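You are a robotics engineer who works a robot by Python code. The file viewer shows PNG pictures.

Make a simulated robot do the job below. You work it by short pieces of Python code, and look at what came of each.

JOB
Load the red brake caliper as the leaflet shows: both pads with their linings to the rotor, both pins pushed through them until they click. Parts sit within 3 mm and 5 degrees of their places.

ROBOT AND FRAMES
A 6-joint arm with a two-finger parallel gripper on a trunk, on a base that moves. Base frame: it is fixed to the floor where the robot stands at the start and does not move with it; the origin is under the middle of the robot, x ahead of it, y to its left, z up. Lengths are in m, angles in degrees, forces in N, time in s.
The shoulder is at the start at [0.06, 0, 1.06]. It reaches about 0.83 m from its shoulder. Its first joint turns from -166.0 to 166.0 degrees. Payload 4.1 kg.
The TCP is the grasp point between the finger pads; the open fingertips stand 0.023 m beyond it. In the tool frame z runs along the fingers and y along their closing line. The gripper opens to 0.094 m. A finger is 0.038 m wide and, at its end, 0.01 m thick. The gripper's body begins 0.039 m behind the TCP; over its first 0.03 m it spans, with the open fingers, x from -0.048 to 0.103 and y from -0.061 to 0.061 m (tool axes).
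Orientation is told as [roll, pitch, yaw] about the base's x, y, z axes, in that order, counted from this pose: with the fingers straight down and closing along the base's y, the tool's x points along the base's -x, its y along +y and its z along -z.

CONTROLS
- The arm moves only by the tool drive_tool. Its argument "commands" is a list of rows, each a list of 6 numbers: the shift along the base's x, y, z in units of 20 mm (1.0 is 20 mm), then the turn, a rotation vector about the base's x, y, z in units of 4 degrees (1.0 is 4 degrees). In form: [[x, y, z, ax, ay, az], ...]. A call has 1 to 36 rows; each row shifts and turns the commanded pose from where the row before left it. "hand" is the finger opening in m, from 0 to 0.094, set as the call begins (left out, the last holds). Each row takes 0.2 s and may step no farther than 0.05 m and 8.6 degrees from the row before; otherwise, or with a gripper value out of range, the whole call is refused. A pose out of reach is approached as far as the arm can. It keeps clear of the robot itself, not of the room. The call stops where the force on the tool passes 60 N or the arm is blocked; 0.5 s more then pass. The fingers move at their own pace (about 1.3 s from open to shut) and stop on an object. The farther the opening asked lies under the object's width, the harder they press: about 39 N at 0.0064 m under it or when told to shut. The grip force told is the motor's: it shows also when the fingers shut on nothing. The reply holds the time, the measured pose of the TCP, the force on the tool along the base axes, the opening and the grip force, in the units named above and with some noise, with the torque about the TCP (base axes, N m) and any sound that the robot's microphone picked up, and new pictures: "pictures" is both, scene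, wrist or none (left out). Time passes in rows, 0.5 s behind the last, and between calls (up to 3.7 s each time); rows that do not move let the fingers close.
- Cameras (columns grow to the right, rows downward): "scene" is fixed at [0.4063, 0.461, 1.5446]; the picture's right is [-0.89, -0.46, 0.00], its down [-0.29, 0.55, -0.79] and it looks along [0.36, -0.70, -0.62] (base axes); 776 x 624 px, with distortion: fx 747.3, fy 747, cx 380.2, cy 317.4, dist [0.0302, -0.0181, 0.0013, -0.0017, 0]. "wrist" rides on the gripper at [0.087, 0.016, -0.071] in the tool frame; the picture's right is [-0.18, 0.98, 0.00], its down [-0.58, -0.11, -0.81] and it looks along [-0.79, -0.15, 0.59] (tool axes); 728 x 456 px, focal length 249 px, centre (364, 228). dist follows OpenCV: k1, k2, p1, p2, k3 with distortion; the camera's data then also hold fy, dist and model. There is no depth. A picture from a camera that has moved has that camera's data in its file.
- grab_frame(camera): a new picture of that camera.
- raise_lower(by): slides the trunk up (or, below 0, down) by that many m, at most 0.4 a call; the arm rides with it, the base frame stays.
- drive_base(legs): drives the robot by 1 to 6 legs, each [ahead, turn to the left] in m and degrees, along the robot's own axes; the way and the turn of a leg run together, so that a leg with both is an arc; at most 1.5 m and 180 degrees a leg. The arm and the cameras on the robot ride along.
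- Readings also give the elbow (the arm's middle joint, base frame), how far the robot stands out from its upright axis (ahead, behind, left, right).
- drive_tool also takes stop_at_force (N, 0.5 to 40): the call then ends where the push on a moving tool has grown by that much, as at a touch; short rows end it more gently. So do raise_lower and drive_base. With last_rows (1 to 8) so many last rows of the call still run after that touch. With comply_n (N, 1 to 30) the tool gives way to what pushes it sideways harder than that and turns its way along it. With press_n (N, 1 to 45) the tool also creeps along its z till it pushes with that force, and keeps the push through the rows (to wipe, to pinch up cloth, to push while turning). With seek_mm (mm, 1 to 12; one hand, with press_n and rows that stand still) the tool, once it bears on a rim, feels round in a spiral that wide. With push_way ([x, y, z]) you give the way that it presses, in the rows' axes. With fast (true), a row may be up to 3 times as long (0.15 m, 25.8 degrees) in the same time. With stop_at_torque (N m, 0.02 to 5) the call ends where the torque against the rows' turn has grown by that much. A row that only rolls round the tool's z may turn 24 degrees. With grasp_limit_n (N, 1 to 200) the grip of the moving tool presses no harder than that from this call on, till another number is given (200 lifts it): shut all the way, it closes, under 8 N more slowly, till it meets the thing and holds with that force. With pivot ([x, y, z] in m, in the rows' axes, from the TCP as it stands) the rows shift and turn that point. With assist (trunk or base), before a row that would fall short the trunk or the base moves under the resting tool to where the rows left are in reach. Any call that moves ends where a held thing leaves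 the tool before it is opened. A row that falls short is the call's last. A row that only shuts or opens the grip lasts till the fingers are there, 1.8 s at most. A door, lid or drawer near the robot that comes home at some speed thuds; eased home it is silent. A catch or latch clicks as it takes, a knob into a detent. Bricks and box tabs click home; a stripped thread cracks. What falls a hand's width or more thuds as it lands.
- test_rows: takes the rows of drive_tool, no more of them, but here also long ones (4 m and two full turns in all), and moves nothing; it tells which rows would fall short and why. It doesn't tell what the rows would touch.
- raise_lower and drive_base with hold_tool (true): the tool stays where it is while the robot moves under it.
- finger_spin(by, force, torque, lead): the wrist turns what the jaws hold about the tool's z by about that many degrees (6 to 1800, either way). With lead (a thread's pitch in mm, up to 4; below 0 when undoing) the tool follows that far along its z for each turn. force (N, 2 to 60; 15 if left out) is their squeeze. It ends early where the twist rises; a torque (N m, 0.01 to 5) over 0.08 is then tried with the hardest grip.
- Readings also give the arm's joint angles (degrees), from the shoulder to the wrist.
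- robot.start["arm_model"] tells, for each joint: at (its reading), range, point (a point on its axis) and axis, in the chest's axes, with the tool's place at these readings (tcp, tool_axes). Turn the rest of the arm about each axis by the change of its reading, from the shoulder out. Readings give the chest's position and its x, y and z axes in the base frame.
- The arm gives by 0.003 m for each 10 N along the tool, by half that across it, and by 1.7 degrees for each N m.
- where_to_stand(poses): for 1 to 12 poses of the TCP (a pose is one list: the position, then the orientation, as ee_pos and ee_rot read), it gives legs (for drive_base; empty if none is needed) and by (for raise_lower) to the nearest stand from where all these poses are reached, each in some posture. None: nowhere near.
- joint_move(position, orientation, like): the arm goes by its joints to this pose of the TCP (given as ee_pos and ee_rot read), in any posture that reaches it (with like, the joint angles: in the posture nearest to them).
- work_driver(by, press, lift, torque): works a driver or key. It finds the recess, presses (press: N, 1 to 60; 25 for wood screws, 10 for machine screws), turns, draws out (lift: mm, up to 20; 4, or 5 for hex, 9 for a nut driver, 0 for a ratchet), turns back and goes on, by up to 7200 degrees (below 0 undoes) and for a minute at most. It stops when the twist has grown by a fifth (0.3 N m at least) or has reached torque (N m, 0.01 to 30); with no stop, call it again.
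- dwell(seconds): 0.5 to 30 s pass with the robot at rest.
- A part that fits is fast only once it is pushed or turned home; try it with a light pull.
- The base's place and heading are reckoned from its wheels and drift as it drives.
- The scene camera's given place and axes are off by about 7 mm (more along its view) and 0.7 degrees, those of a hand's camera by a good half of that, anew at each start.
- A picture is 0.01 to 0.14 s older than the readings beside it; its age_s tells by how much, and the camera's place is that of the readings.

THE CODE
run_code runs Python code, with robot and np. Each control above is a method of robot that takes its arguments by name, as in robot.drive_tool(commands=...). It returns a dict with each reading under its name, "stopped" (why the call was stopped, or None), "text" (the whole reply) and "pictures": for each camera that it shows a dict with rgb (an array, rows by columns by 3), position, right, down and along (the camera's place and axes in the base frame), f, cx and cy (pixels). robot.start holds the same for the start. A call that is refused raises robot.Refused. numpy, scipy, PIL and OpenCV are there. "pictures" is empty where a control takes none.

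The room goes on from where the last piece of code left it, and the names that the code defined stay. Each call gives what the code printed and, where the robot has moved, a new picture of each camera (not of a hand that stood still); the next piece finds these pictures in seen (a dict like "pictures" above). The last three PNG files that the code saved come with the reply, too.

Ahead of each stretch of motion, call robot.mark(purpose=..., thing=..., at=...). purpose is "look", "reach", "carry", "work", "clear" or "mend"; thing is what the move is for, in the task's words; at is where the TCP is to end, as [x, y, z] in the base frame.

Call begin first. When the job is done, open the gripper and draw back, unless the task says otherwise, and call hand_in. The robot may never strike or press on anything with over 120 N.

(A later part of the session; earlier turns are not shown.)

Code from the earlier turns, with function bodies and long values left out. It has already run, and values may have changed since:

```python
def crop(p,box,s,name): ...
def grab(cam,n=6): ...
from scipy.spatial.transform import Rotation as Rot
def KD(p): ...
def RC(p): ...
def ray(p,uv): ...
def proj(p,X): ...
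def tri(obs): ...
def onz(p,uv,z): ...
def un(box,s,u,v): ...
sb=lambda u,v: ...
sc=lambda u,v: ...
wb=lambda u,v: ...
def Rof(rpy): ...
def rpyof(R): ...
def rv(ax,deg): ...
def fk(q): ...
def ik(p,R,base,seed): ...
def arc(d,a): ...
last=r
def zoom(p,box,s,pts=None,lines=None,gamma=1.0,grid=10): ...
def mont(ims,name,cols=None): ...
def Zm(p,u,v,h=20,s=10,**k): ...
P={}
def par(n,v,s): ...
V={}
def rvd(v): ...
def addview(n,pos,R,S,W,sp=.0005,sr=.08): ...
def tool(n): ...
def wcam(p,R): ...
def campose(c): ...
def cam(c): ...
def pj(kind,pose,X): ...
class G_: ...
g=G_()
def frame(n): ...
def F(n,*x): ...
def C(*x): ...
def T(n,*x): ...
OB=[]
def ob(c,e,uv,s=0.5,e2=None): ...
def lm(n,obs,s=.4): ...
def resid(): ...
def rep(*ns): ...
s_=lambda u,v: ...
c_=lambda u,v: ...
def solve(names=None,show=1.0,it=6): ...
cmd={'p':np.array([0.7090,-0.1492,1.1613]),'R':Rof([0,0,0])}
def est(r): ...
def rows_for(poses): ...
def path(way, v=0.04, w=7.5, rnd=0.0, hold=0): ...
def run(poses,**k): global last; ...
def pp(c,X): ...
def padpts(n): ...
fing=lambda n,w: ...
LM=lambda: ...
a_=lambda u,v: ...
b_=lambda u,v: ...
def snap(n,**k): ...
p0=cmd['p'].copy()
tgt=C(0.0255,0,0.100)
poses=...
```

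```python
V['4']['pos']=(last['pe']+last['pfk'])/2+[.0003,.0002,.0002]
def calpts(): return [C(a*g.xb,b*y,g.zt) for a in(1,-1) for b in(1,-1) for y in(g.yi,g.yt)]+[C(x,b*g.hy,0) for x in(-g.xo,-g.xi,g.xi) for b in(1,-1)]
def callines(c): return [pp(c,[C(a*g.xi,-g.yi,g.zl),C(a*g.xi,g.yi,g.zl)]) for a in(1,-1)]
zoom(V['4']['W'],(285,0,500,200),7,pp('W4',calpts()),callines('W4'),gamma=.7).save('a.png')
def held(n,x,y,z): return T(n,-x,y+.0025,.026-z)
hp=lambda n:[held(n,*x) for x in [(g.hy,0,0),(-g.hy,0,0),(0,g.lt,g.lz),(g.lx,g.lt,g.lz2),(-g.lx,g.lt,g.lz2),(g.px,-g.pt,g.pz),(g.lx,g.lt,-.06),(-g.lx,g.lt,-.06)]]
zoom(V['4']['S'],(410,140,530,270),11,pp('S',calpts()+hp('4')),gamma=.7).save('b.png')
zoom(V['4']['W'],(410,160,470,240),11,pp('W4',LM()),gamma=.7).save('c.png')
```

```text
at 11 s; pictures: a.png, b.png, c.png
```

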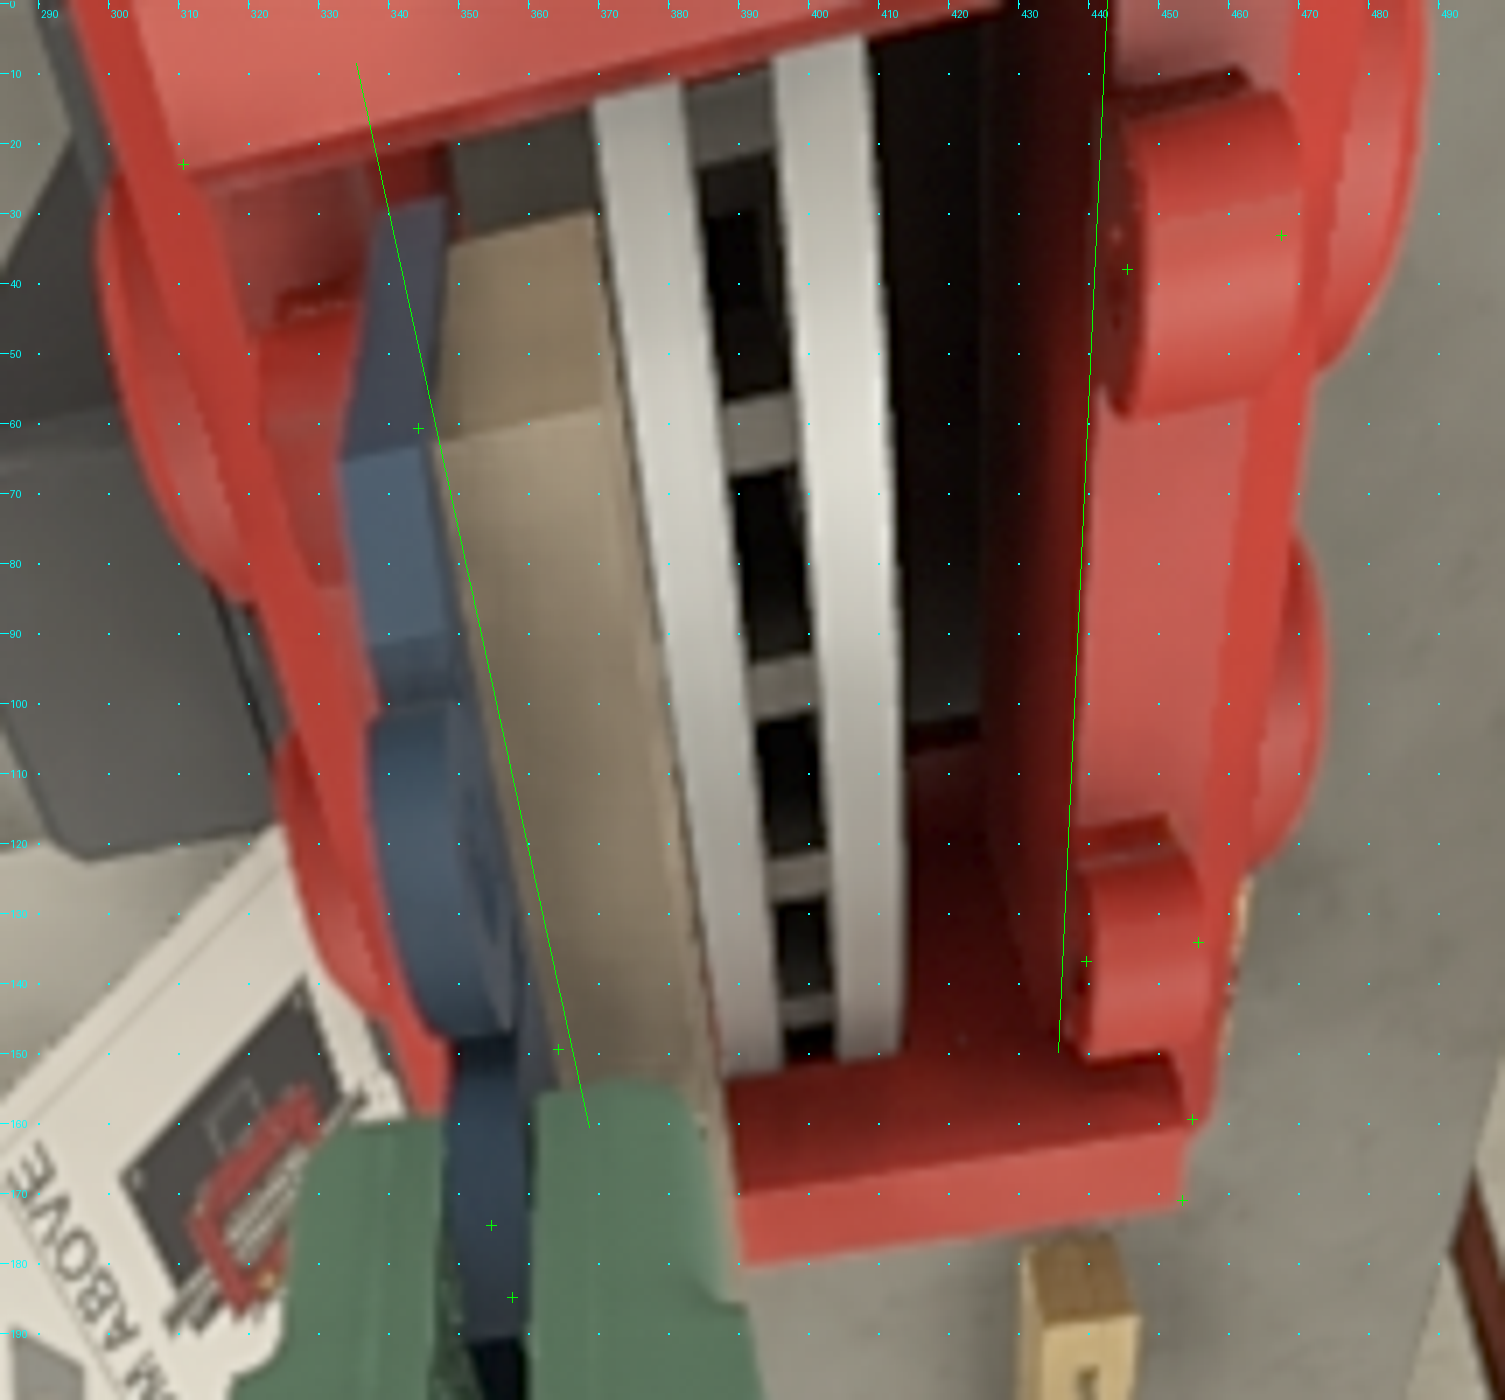

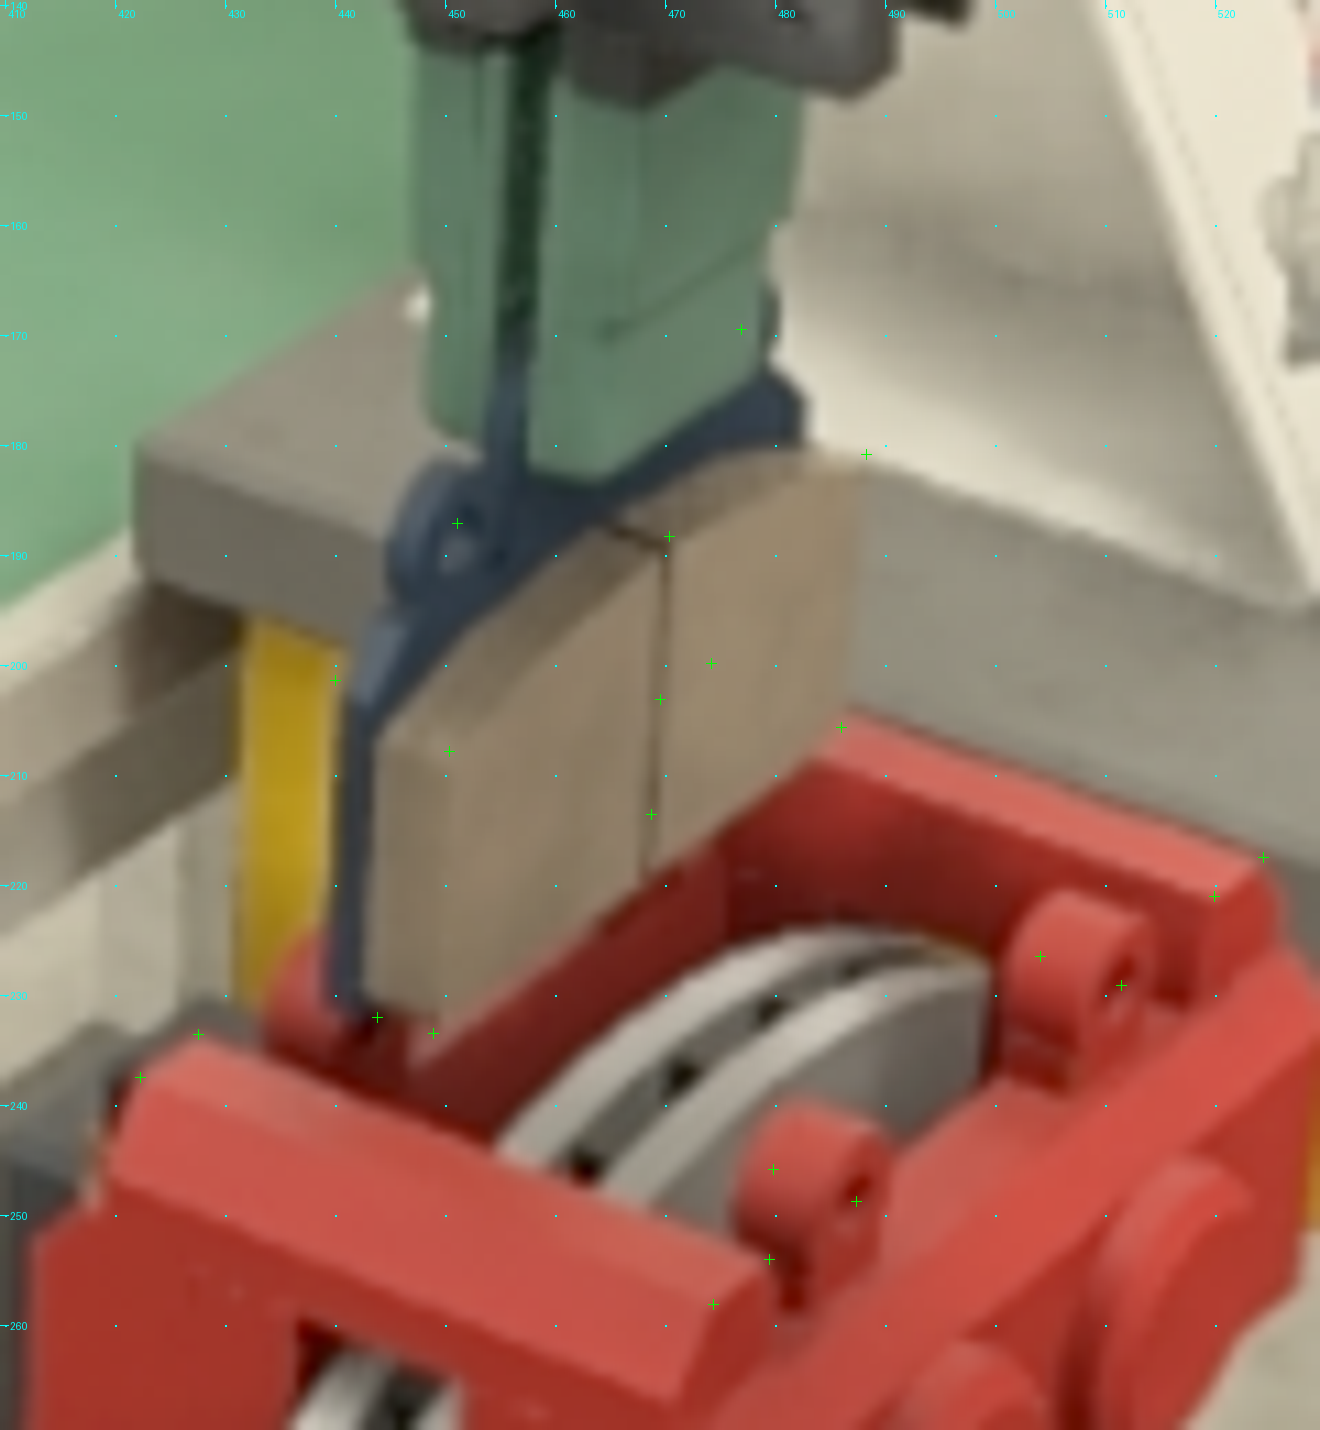

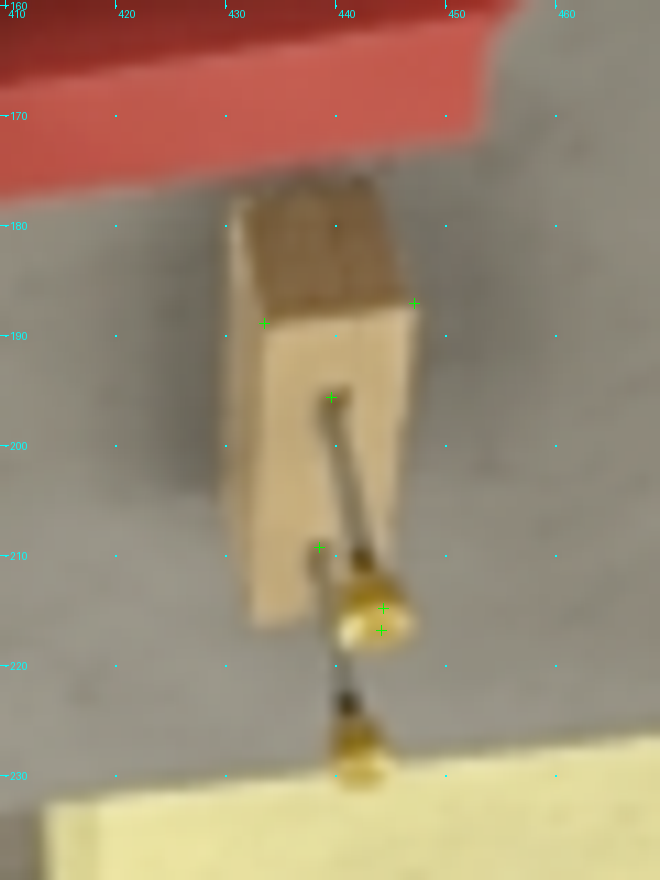

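```python
a_=lambda u,v:un((285,0),7,u,v);b_=lambda u,v:un((410,140),11,u,v);d_=lambda u,v:un((410,160),11,u,v)
par('rh',.011,.003);par('rR',.128,.02);par('rt',-.013,.01);par('pb',-.058,.01);par('ew',.0095,.003);par('er',.0095,.003)
def ROT(s,t): return C(s*g.rh,g.rR*np.sin(t),g.rt-g.rR*(1-np.cos(t)))
def obc(c,fmt,uv,s=.4,rng=(-1.6,1.6)):
    ts=np.linspace(*rng,400);q=np.array(pp(c,[eval(fmt%t) for t in ts]));t=ts[np.argmin(np.linalg.norm(q-uv,axis=1))]
    ob(c,fmt%(t-.005),uv,s,fmt%(t+.005))
w1a=lambda u,v:un((0,0),9,u,v);w1b=lambda u,v:un((150,0),8,u,v)
for uv in [w1a(1100,997),w1a(1450,972),w1b(620,732),w1b(850,627)]: obc('W1','ROT(-1,%f)',uv)
for uv in [w1a(1230,1190),w1a(1500,1175),w1b(660,912),w1b(880,798)]: obc('W1','ROT(1,%f)',uv)
for uv in [(592,105),(622,350),(667,680),(720,1050)]: obc('W4','ROT(1,%f)',a_(*uv))
for uv in [(866,60),(886,350),(904,700),(905,1000)]: obc('W4','ROT(-1,%f)',a_(*uv))
for uv in [(640,505),(790,405),(245,1050)]: obc('S','ROT(1,%f)',s_(*uv))
for uv in [(760,583),(900,467),(420,1085)]: obc('S','ROT(-1,%f)',s_(*uv))
ob('W4','C(g.xb,-g.yi,g.zt)',a_(187,178));ob('W4','C(-g.xb,g.yi,g.zt)',a_(1190,1125));ob('W4','C(-g.xb,g.yt,g.zt)',a_(1182,1207))
ob('W4','C(g.xb,-g.yi,g.zt)',a_(800,22),.5,'C(-g.xb,-g.yi,g.zt)');ob('W4','C(g.xb,g.yi,g.zt)',a_(760,1191),.5,'C(-g.xb,g.yi,g.zt)');ob('W4','C(g.xb,g.yt,g.zt)',a_(760,1265),.5,'C(-g.xb,g.yt,g.zt)')
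for uv in [(1112,40),(1092,450),(1074,780)]: ob('W4','C(-g.xi,-.02,g.zl)',a_(*uv),.4,'C(-g.xi,.02,g.zl)')
ob('W4','C(-g.xo,-g.hy-g.ew,g.zl)',a_(1242,65),.7);ob('W4','C(-g.xo,g.hy-g.ew,g.zl)',a_(1167,814),.7)
lm('blkA',[('W4',d_(416,305))]);lm('blkC',[('W4',d_(265,322))]);lm('pin1',[('W4',d_(377,626))])
lm('pin2',[('W4',d_(362,768)),('S',sc(209,692))])
def mkheld(h): par(h+'T',[0,0,0],[.0015,.0003,.0015]);par(h+'R',[0,0,0],[1,1,.5])
def HP(n,h,x,y,z): return T(n,*(P[h+'T']+[0,0,.014]+rvd(P[h+'R'])@np.array([-x,y+g.pt/2,.012-z])))
mkheld('hA')
for e,uv in [('-g.px,-g.pt,g.pz',(340,461)),('-g.px,0,g.pz',(421,445)),('-g.lx,0,g.lz2',(433,443)),('-g.lx,g.lt,g.lz2',(603,403)),('-g.px,-g.pt,g.pb',(374,213)),('-g.px,0,g.pb',(445,196)),('-g.lx,g.lt,g.pb+.001',(591,208))]: ob('W4',f"HP('4','hA',{e})",a_(*uv),.5 if 'lt,g.pb' not in e else 3)
par('lb',-.056,.01)
ob('W4',"HP('4','hA',-g.lx,g.lt,g.lb)",a_(591,208));ob('W4',"HP('4','hA',-g.lx,0,g.lb)",a_(447,246))
OB[:]=[o for o in OB if 'g.pb+.001' not in o[1]]
for e,uv in [('g.hy,0,0',(453,537)),('0,g.lt,g.lz',(667,548)),('0,0,g.lz',(600,525)),('g.lx,g.lt,g.lz2',(447,762)),('-g.lx,g.lt,g.lz2',(866,462)),('g.lx,g.lt,g.lb',(433,1018)),('g.lx,0,g.lb',(364,992)),('0,g.lt,g.lb',(645,876))]: ob('S',f"HP('4','hA',{e})",b_(*uv),.6)
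solve();rep('sT','sR','wT','wR','cal','hy','xo','xi','yi','zl','zt','rh','rR','rt','pb','lb','pt','lt','px','hAT','hAR','vT4','vR4','padB','pin1','pin2')
def incal(X): o,R=frame('cal');return (R.T@(X-o)*1e3).round(1)
for e in [(g.px,-g.pt,g.pb),(-g.px,-g.pt,g.pb),(g.lx,g.lt,g.lb),(-g.lx,g.lt,g.lb),(g.hy,0,0),(-g.hy,0,0)]: print(incal(HP('4','hA',*e)))
```

```text
rms 0.3063735266706053 2
   W1 C(g.xi,g.hy,0) [1.2 0.9]
   W1 C(g.xi,-g.hy,0) [0.3 1. ]
   W1 T('1',-g.fx,g.fy,g.fz) [-0.3  2.1]
   W4 C(-g.xo,-g.hy-g.ew,g.zl) [1.1 0.1]
   W4 C(-g.xo,g.hy-g.ew,g.zl) [1.3 0.1]
   S HP('4','hA',0,g.lt,g.lb) [-0.2 -1. ]
sT [ 0.0006  0.0009 -0.0018] +- [0.002  0.0017 0.0019]
sR [-0.3253  0.6476  0.1902] +- [0.1011 0.1156 0.0909]
wT [0.0025 0.0014 0.0003] +- [0.0005 0.0003 0.0006]
wR [ 0.0103  0.1445 -0.3443] +- [0.0843 0.1062 0.0967]
cal [ 0.7139 -0.391   1.0002 -9.9536] +- [0.0005 0.0005 0.0007 0.1371]
hy [0.032] +- [0.0002]
xo [0.0408] +- [0.0002]
xi [0.0296] +- [0.0001]
yi [0.0534] +- [0.0002]
zl [-0.0126] +- [0.0004]
zt [0.0032] +- [0.0003]
rh [0.0114] +- [0.0001]
rR [0.1308] +- [0.0014]
rt [-0.0079] +- [0.0004]
pb [-0.0598] +- [0.0012]
lb [-0.0566] +- [0.0007]
pt [0.0049] +- [0.0001]
lt [0.0106] +- [0.0001]
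px [0.0496] +- [0.0003]
hAT [0.0002 0.     0.0015] +- [0.0004 0.0002 0.0007]
hAR [ 0.4272 -0.3462 -0.0183] +- [0.229  0.3085 0.25  ]
vT4 [-0.0001 -0.      0.    ] +- [0.0004 0.0005 0.0004]
vR4 [ 0.0149  0.0075 -0.0206] +- [0.07   0.0742 0.0638]
padB [  0.6755  -0.2045   0.7875 -10.015 ] +- [0.0006 0.0006 0.0011 0.2874]
pin1 [ 0.691  -0.0155  0.8237] +- [0.0008 0.0007 0.0009]
pin2 [0.7003 0.0327 0.8233] +- [0.0009 0.0009 0.0012]
[27.3 49.  10.3]
[ 27.3 -50.2   9.8]
[11.7 47.1 13.5]
[ 11.7 -48.3  13. ]
[22.  31.  70.1]
[ 22.  -32.9  69.7]
at 11 s; pictures: none, as the robot has not moved
```

```python
RCAL=frame('cal')[1]
p0=cmd['p'].copy();off=RCAL@np.array([.0011,.0008,0])
dz=[.003,.008,.013,.018,.023,.028,.033,.038,.043,.048,.053,.058,.062,.065,.0675,.069,.0705,.072,.0735,.075]
poses=[(p0+off-[0,0,d],cmd['R']) for d in dz]
robot.mark(purpose="carry",thing="first brake pad",at=(p0+off-[0,0,.072]).tolist())
r=run(poses,stop_at_force=4);print(r['stopped'],incal(r['pe']),incal(r['pfk']))
def snap(n,**k):
    p,R=est(last)
    addview(n,(last['pe']+p)/2+[.0003,.0002,.0002],Rot.from_matrix([last['Re'],R]).mean().as_matrix(),grab('scene',6),grab('wrist',6),**k)
snap('5')
for e in [(g.hy,0,0),(-g.hy,0,0)]: print(incal(HP('5','hA',*e)))
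zoom(V['5']['W'],(255,0,555,260),5,pp('W5',calpts()),callines('W5'),gamma=.7).save('a.png')
zoom(V['5']['S'],(410,170,530,290),11,pp('S',calpts()),gamma=.7).save('b.png')
```

```text
time: 14.3
ee_pos: [0.7395, -0.3954, 1.037]
ee_rot: [0.4, 0.2, 79.7]
force: [-3.4, -0.6, -3.3]
ft_torque: [0.01, 0.17, -0.08]
width: 0.0045
gripper_force: 38.9
joint angles: [41.8, 47.5, 0.0, 54.0, -0.4, 78.8, -121.6]
joints allow a turn about the tool's z of: [290.0, -50.0]
trunk travel left (down, up): [-0.49, 0.1]
chest position: [0.2399, -0.0004, 1.0593]
stopped in row 15: the force on the tool changed by as much as was asked; the commanded pose now lies on the row's line, as far along as the tool got
cmd [ 0.7402 -0.3954  1.0246] | d_ee [-0.6656 -0.0376 12.3538] d_fk [-0.3  0.4 10.4] d_cam [-0.1 -0.9  9.7] dR [-0.12  0.45 -0.2 ]
stopped in row 15: the force on the tool changed by as much as was asked; the commanded pose now lies on the row's line, as far along as the tool got [26.3 -0.1 35.3] [26.3  0.5 34.8]
[24.  32.3  7.8]
[ 23.8 -31.7   7.7]
at 14 s; pictures: scene, wrist, a.png, b.png
```

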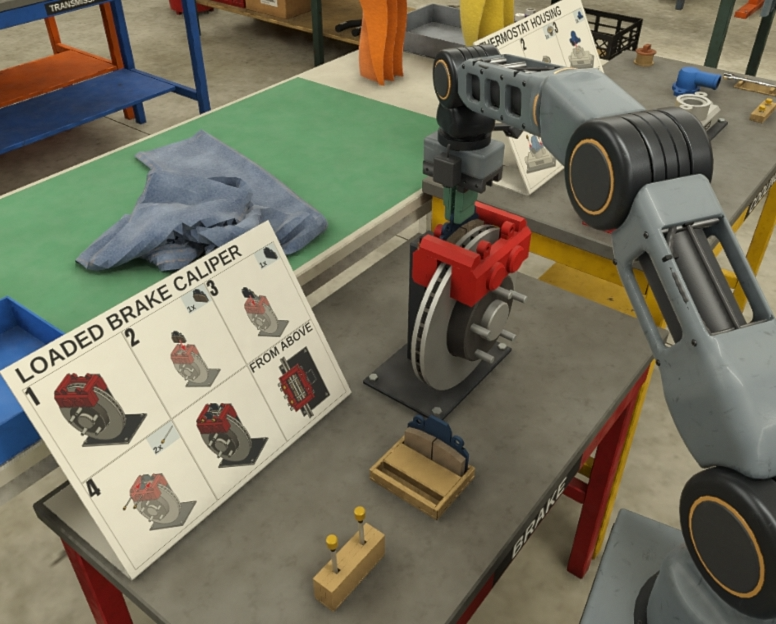

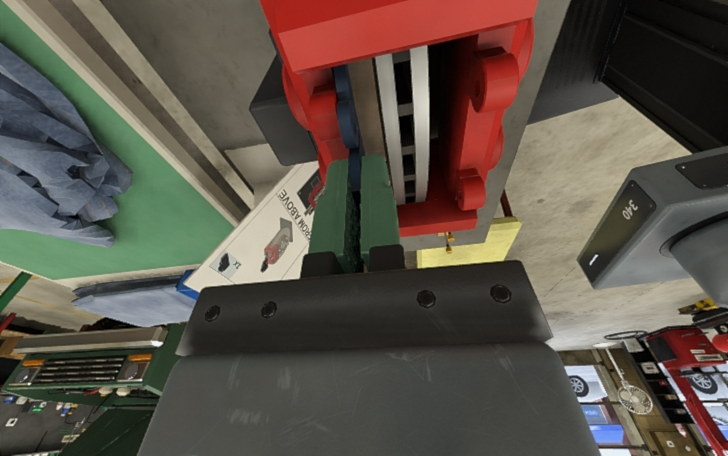

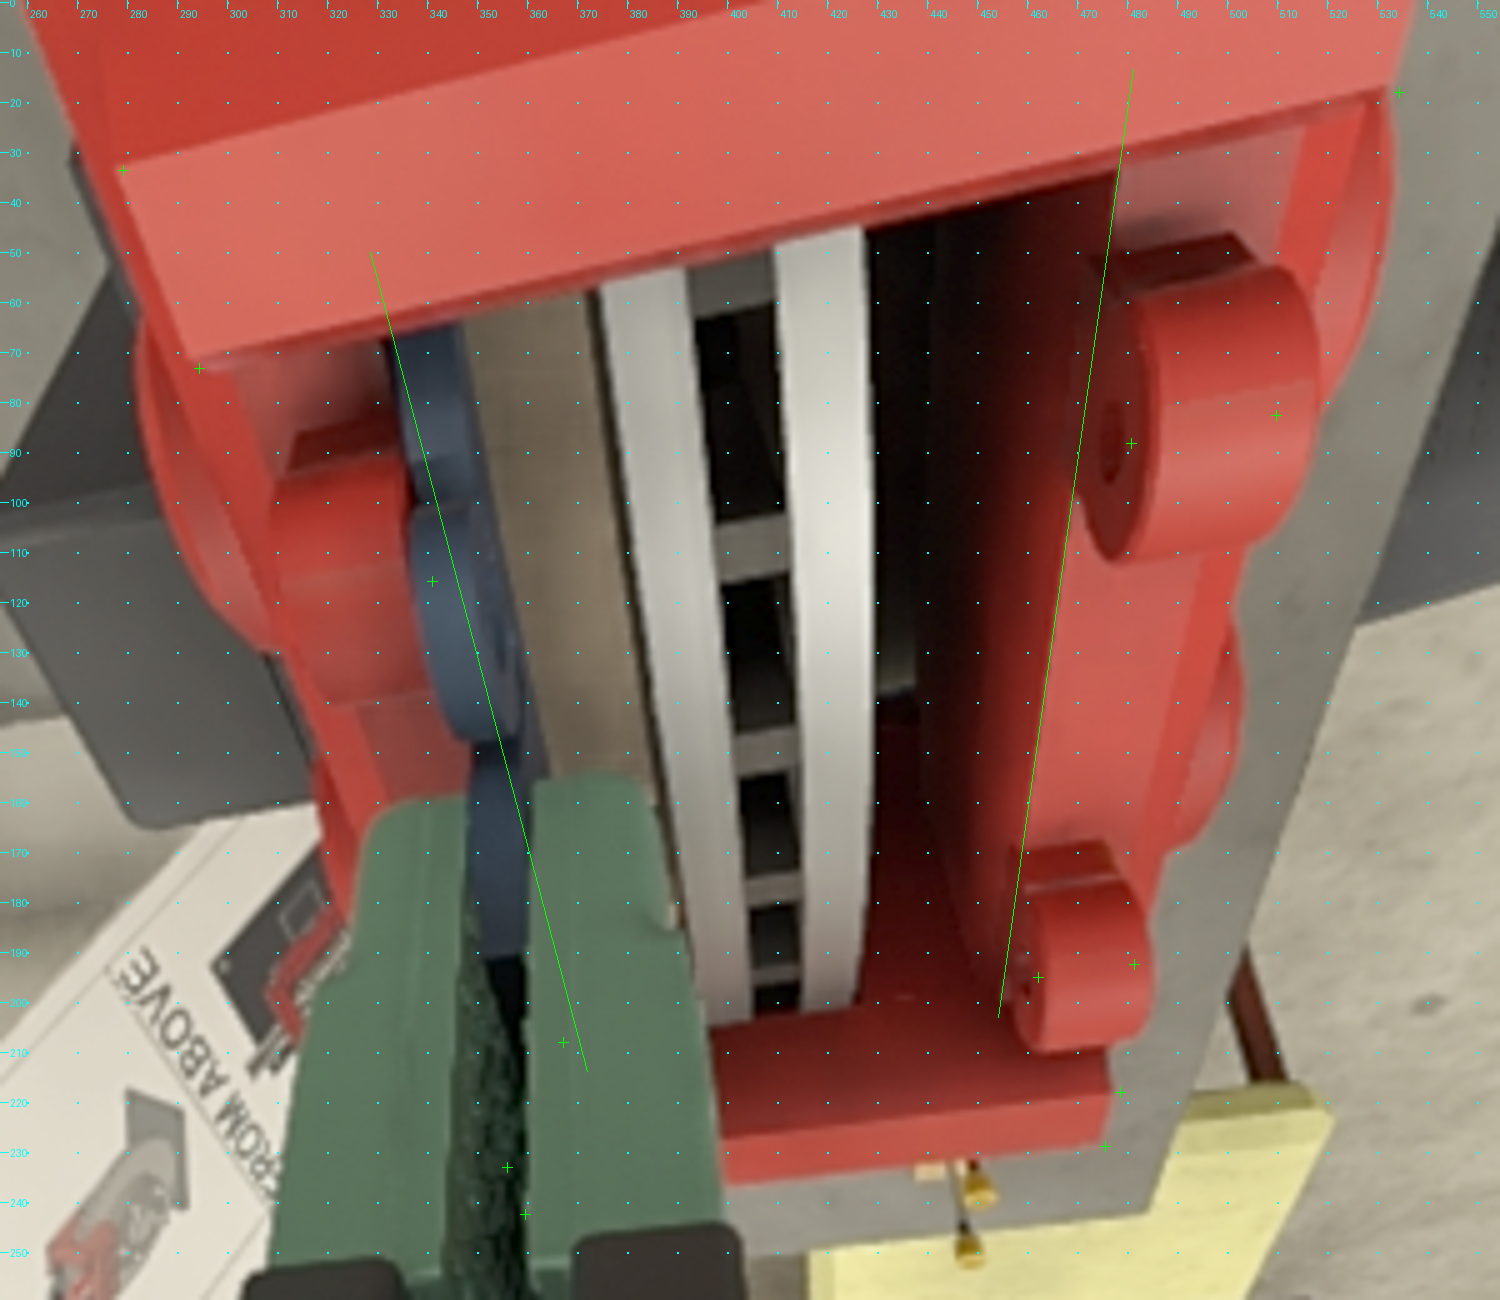

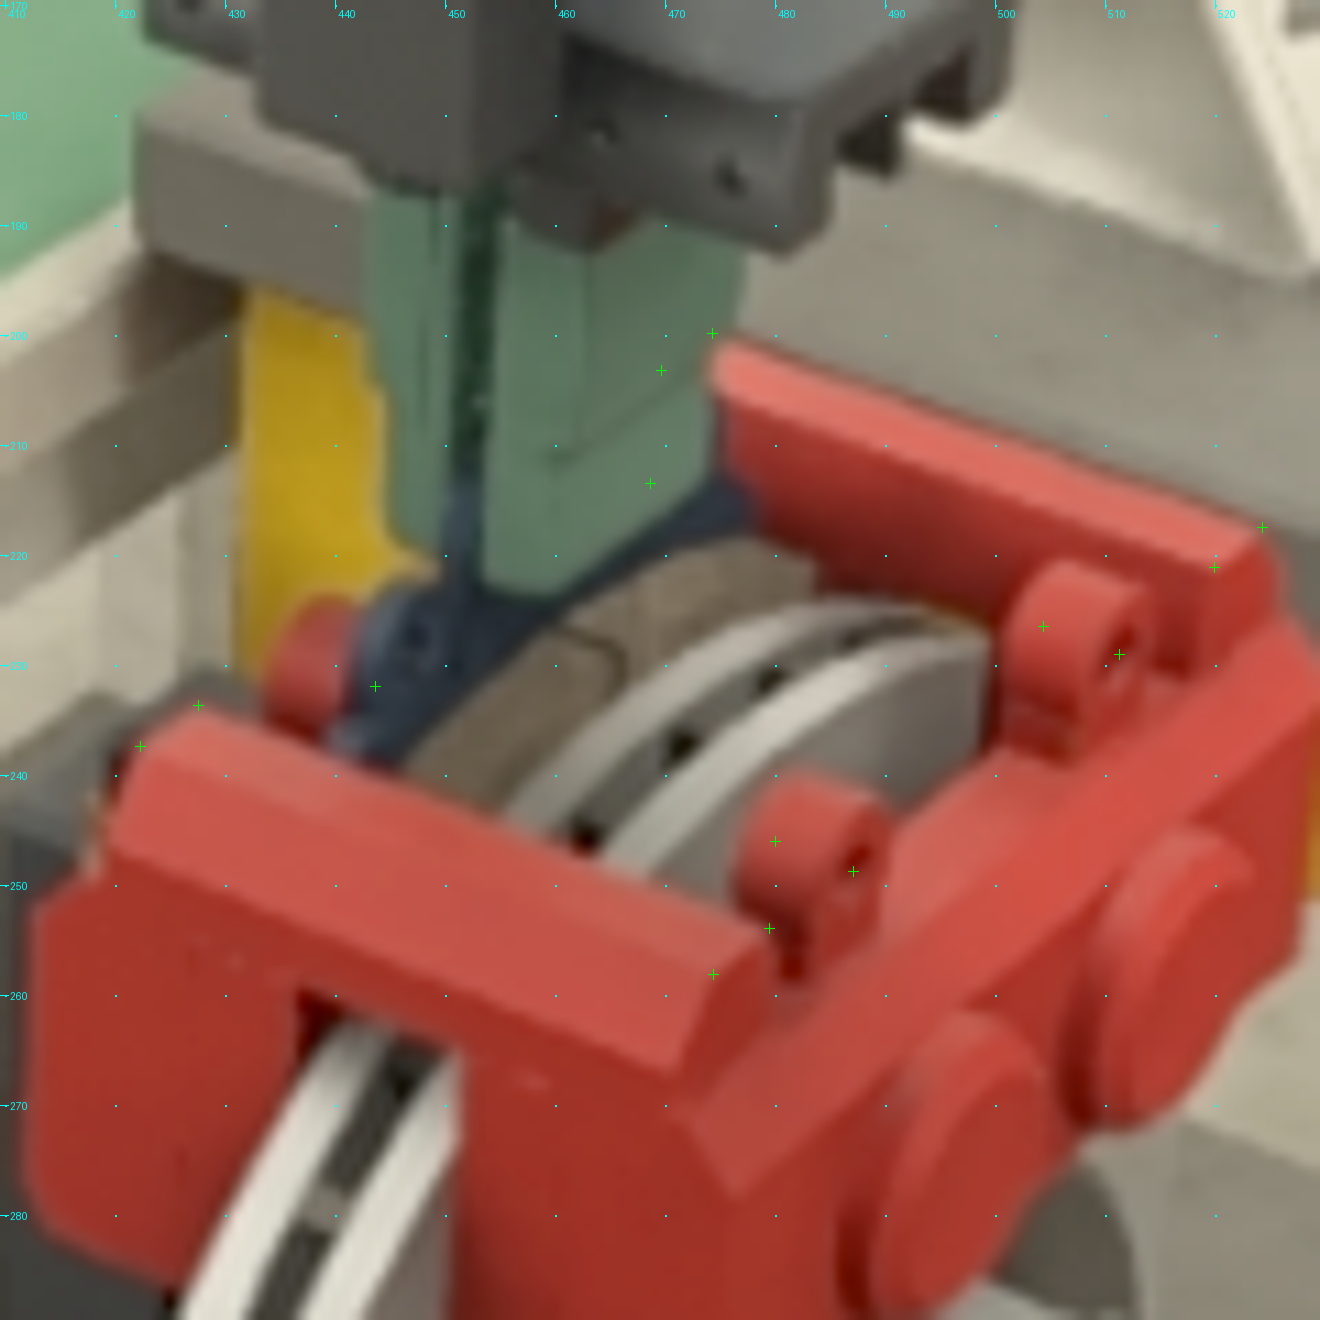

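```python
cmd['p'][2]=1.0355
p0=cmd['p'].copy();off=RCAL@np.array([-.0007,0,0])
poses=[(p0+off-[0,0,d],cmd['R']) for d in [.002,.004,.0055,.007,.008,.009,.010,.011,.012]]
robot.mark(purpose="carry",thing="first brake pad",at=(p0+off-[0,0,.009]).tolist())
r=run(poses,stop_at_force=6);print(r['stopped'],incal(r['pe']),incal(r['pfk']))
snap('6')
for e in [(g.hy,0,0),(-g.hy,0,0)]: print(incal(HP('6','hA',*e)))
zoom(V['6']['W'],(255,0,555,260),5,pp('W6',calpts()),gamma=.6).save('a.png')
zoom(V['6']['S'],(410,170,530,290),11,pp('S',calpts()),gamma=.7).save('b.png')
```

```text
time: 16.9
ee_pos: [0.7387, -0.3963, 1.0271]
ee_rot: [0.2, 0.1, 79.9]
force: [-1.2, 0.1, -2.7]
ft_torque: [0.0, 0.0, -0.04]
width: 0.0045
gripper_force: 39.1
joint angles: [41.9, 47.5, 0.0, 55.3, -0.2, 77.3, -121.8]
joints allow a turn about the tool's z of: [290.0, -50.0]
trunk travel left (down, up): [-0.49, 0.1]
chest position: [0.2401, -0.0003, 1.0593]
stopped in row 9: the force on the tool changed by as much as was asked; the commanded pose now lies on the row's line, as far along as the tool got
cmd [ 0.7395 -0.3952  1.0235] | d_ee [-0.7761 -1.0586  3.6   ] d_fk [-0.   0.   3.9] d_cam [-0.6 -0.9  3.2] dR [-0.06  0.23 -0.06]
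stopped in row 9: the force on the tool changed by as much as was asked; the commanded pose now lies on the row's line, as far along as the tool got [25.6 -0.5 26.9] [25.9  0.2 27.2]
[23.5 31.9 -0.2]
[ 23.4 -32.   -0.4]
at 17 s; pictures: scene, wrist, a.png, b.png
```

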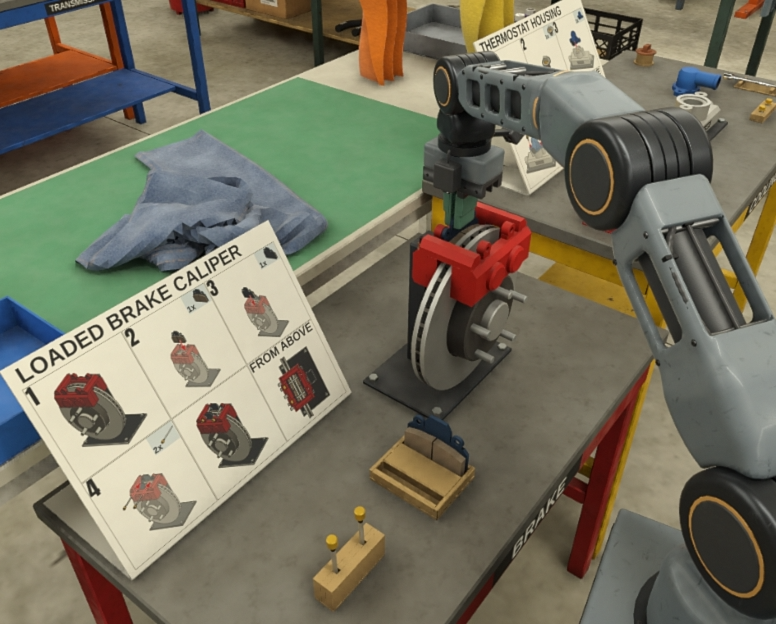

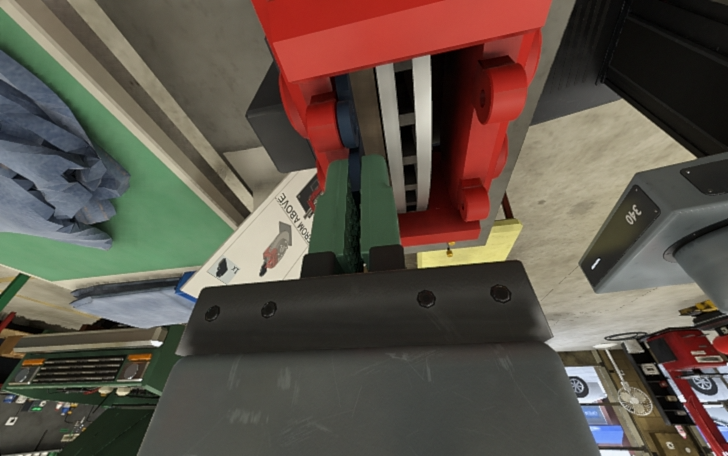

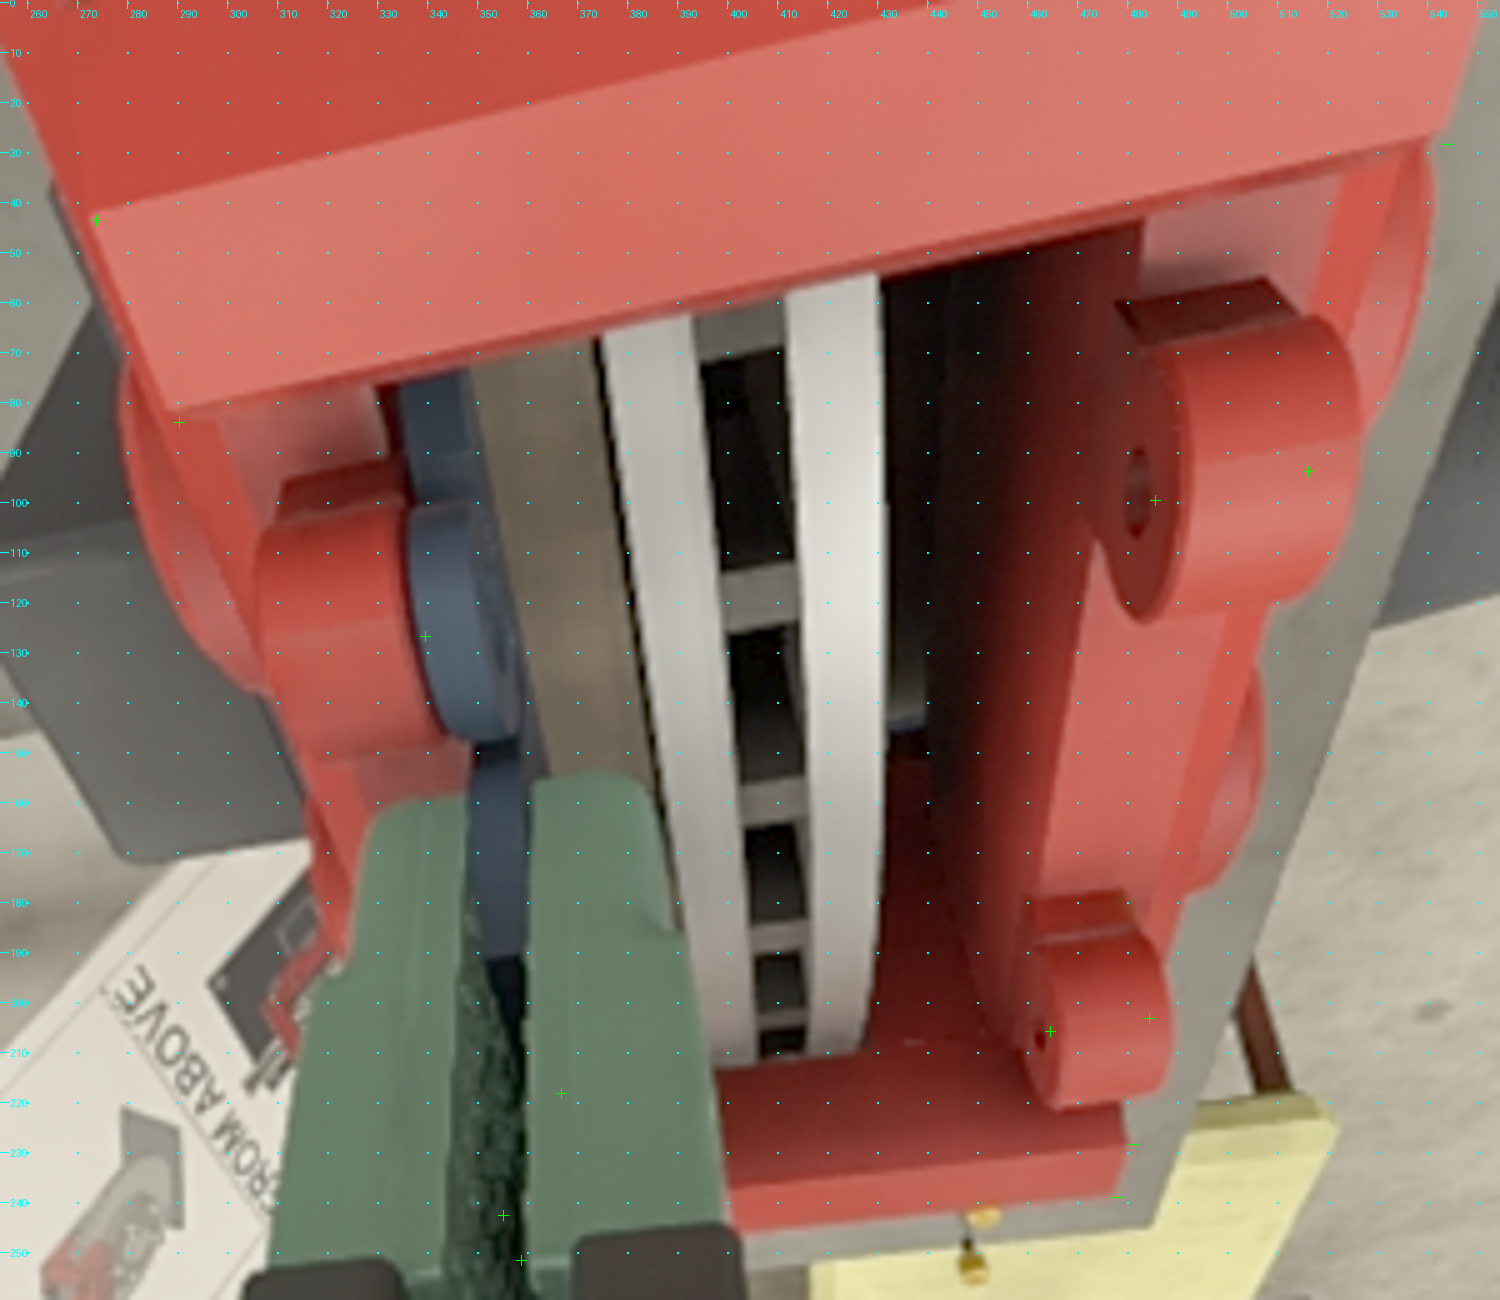

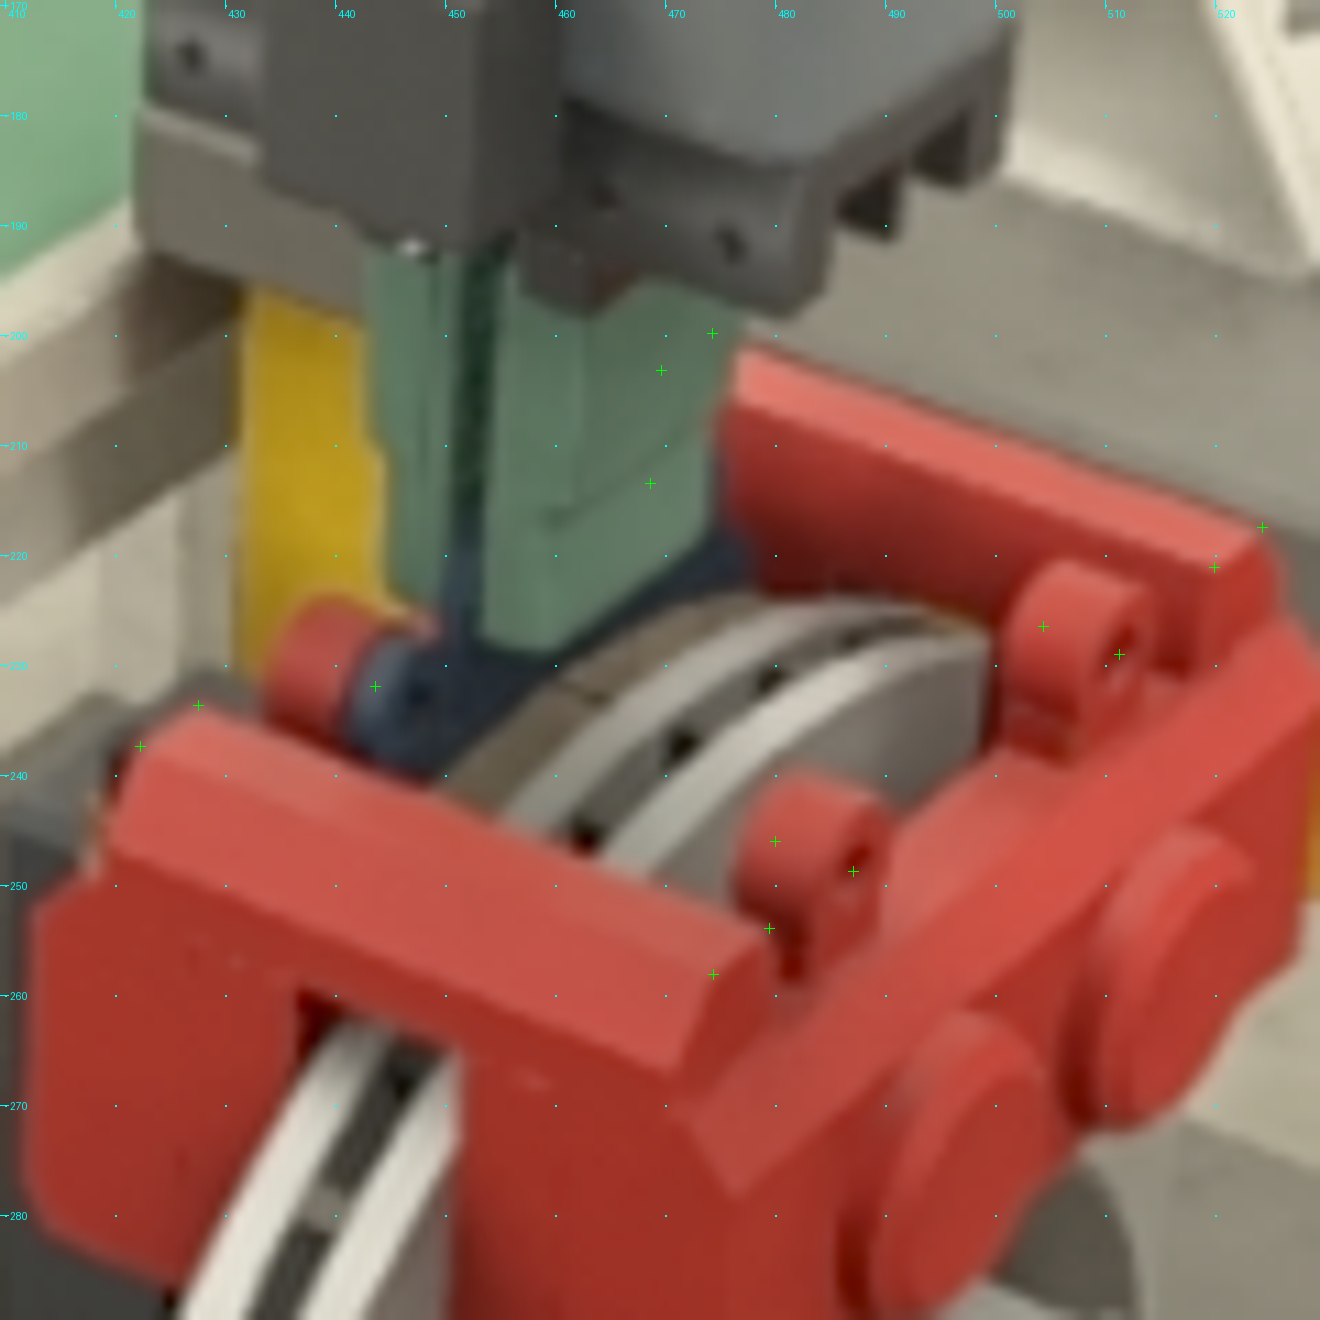

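```python
cmd['p'][2]=1.0280
zoom(V['6']['W'],(295,80,375,165),16,gamma=.6).save('a.png')
zoom(V['6']['W'],(450,45,540,135),14,gamma=.6).save('b.png')
zoom(V['6']['W'],(425,165,505,245),14,gamma=.6).save('c.png')
```

```text
at 17 s; pictures: a.png, b.png, c.png
```

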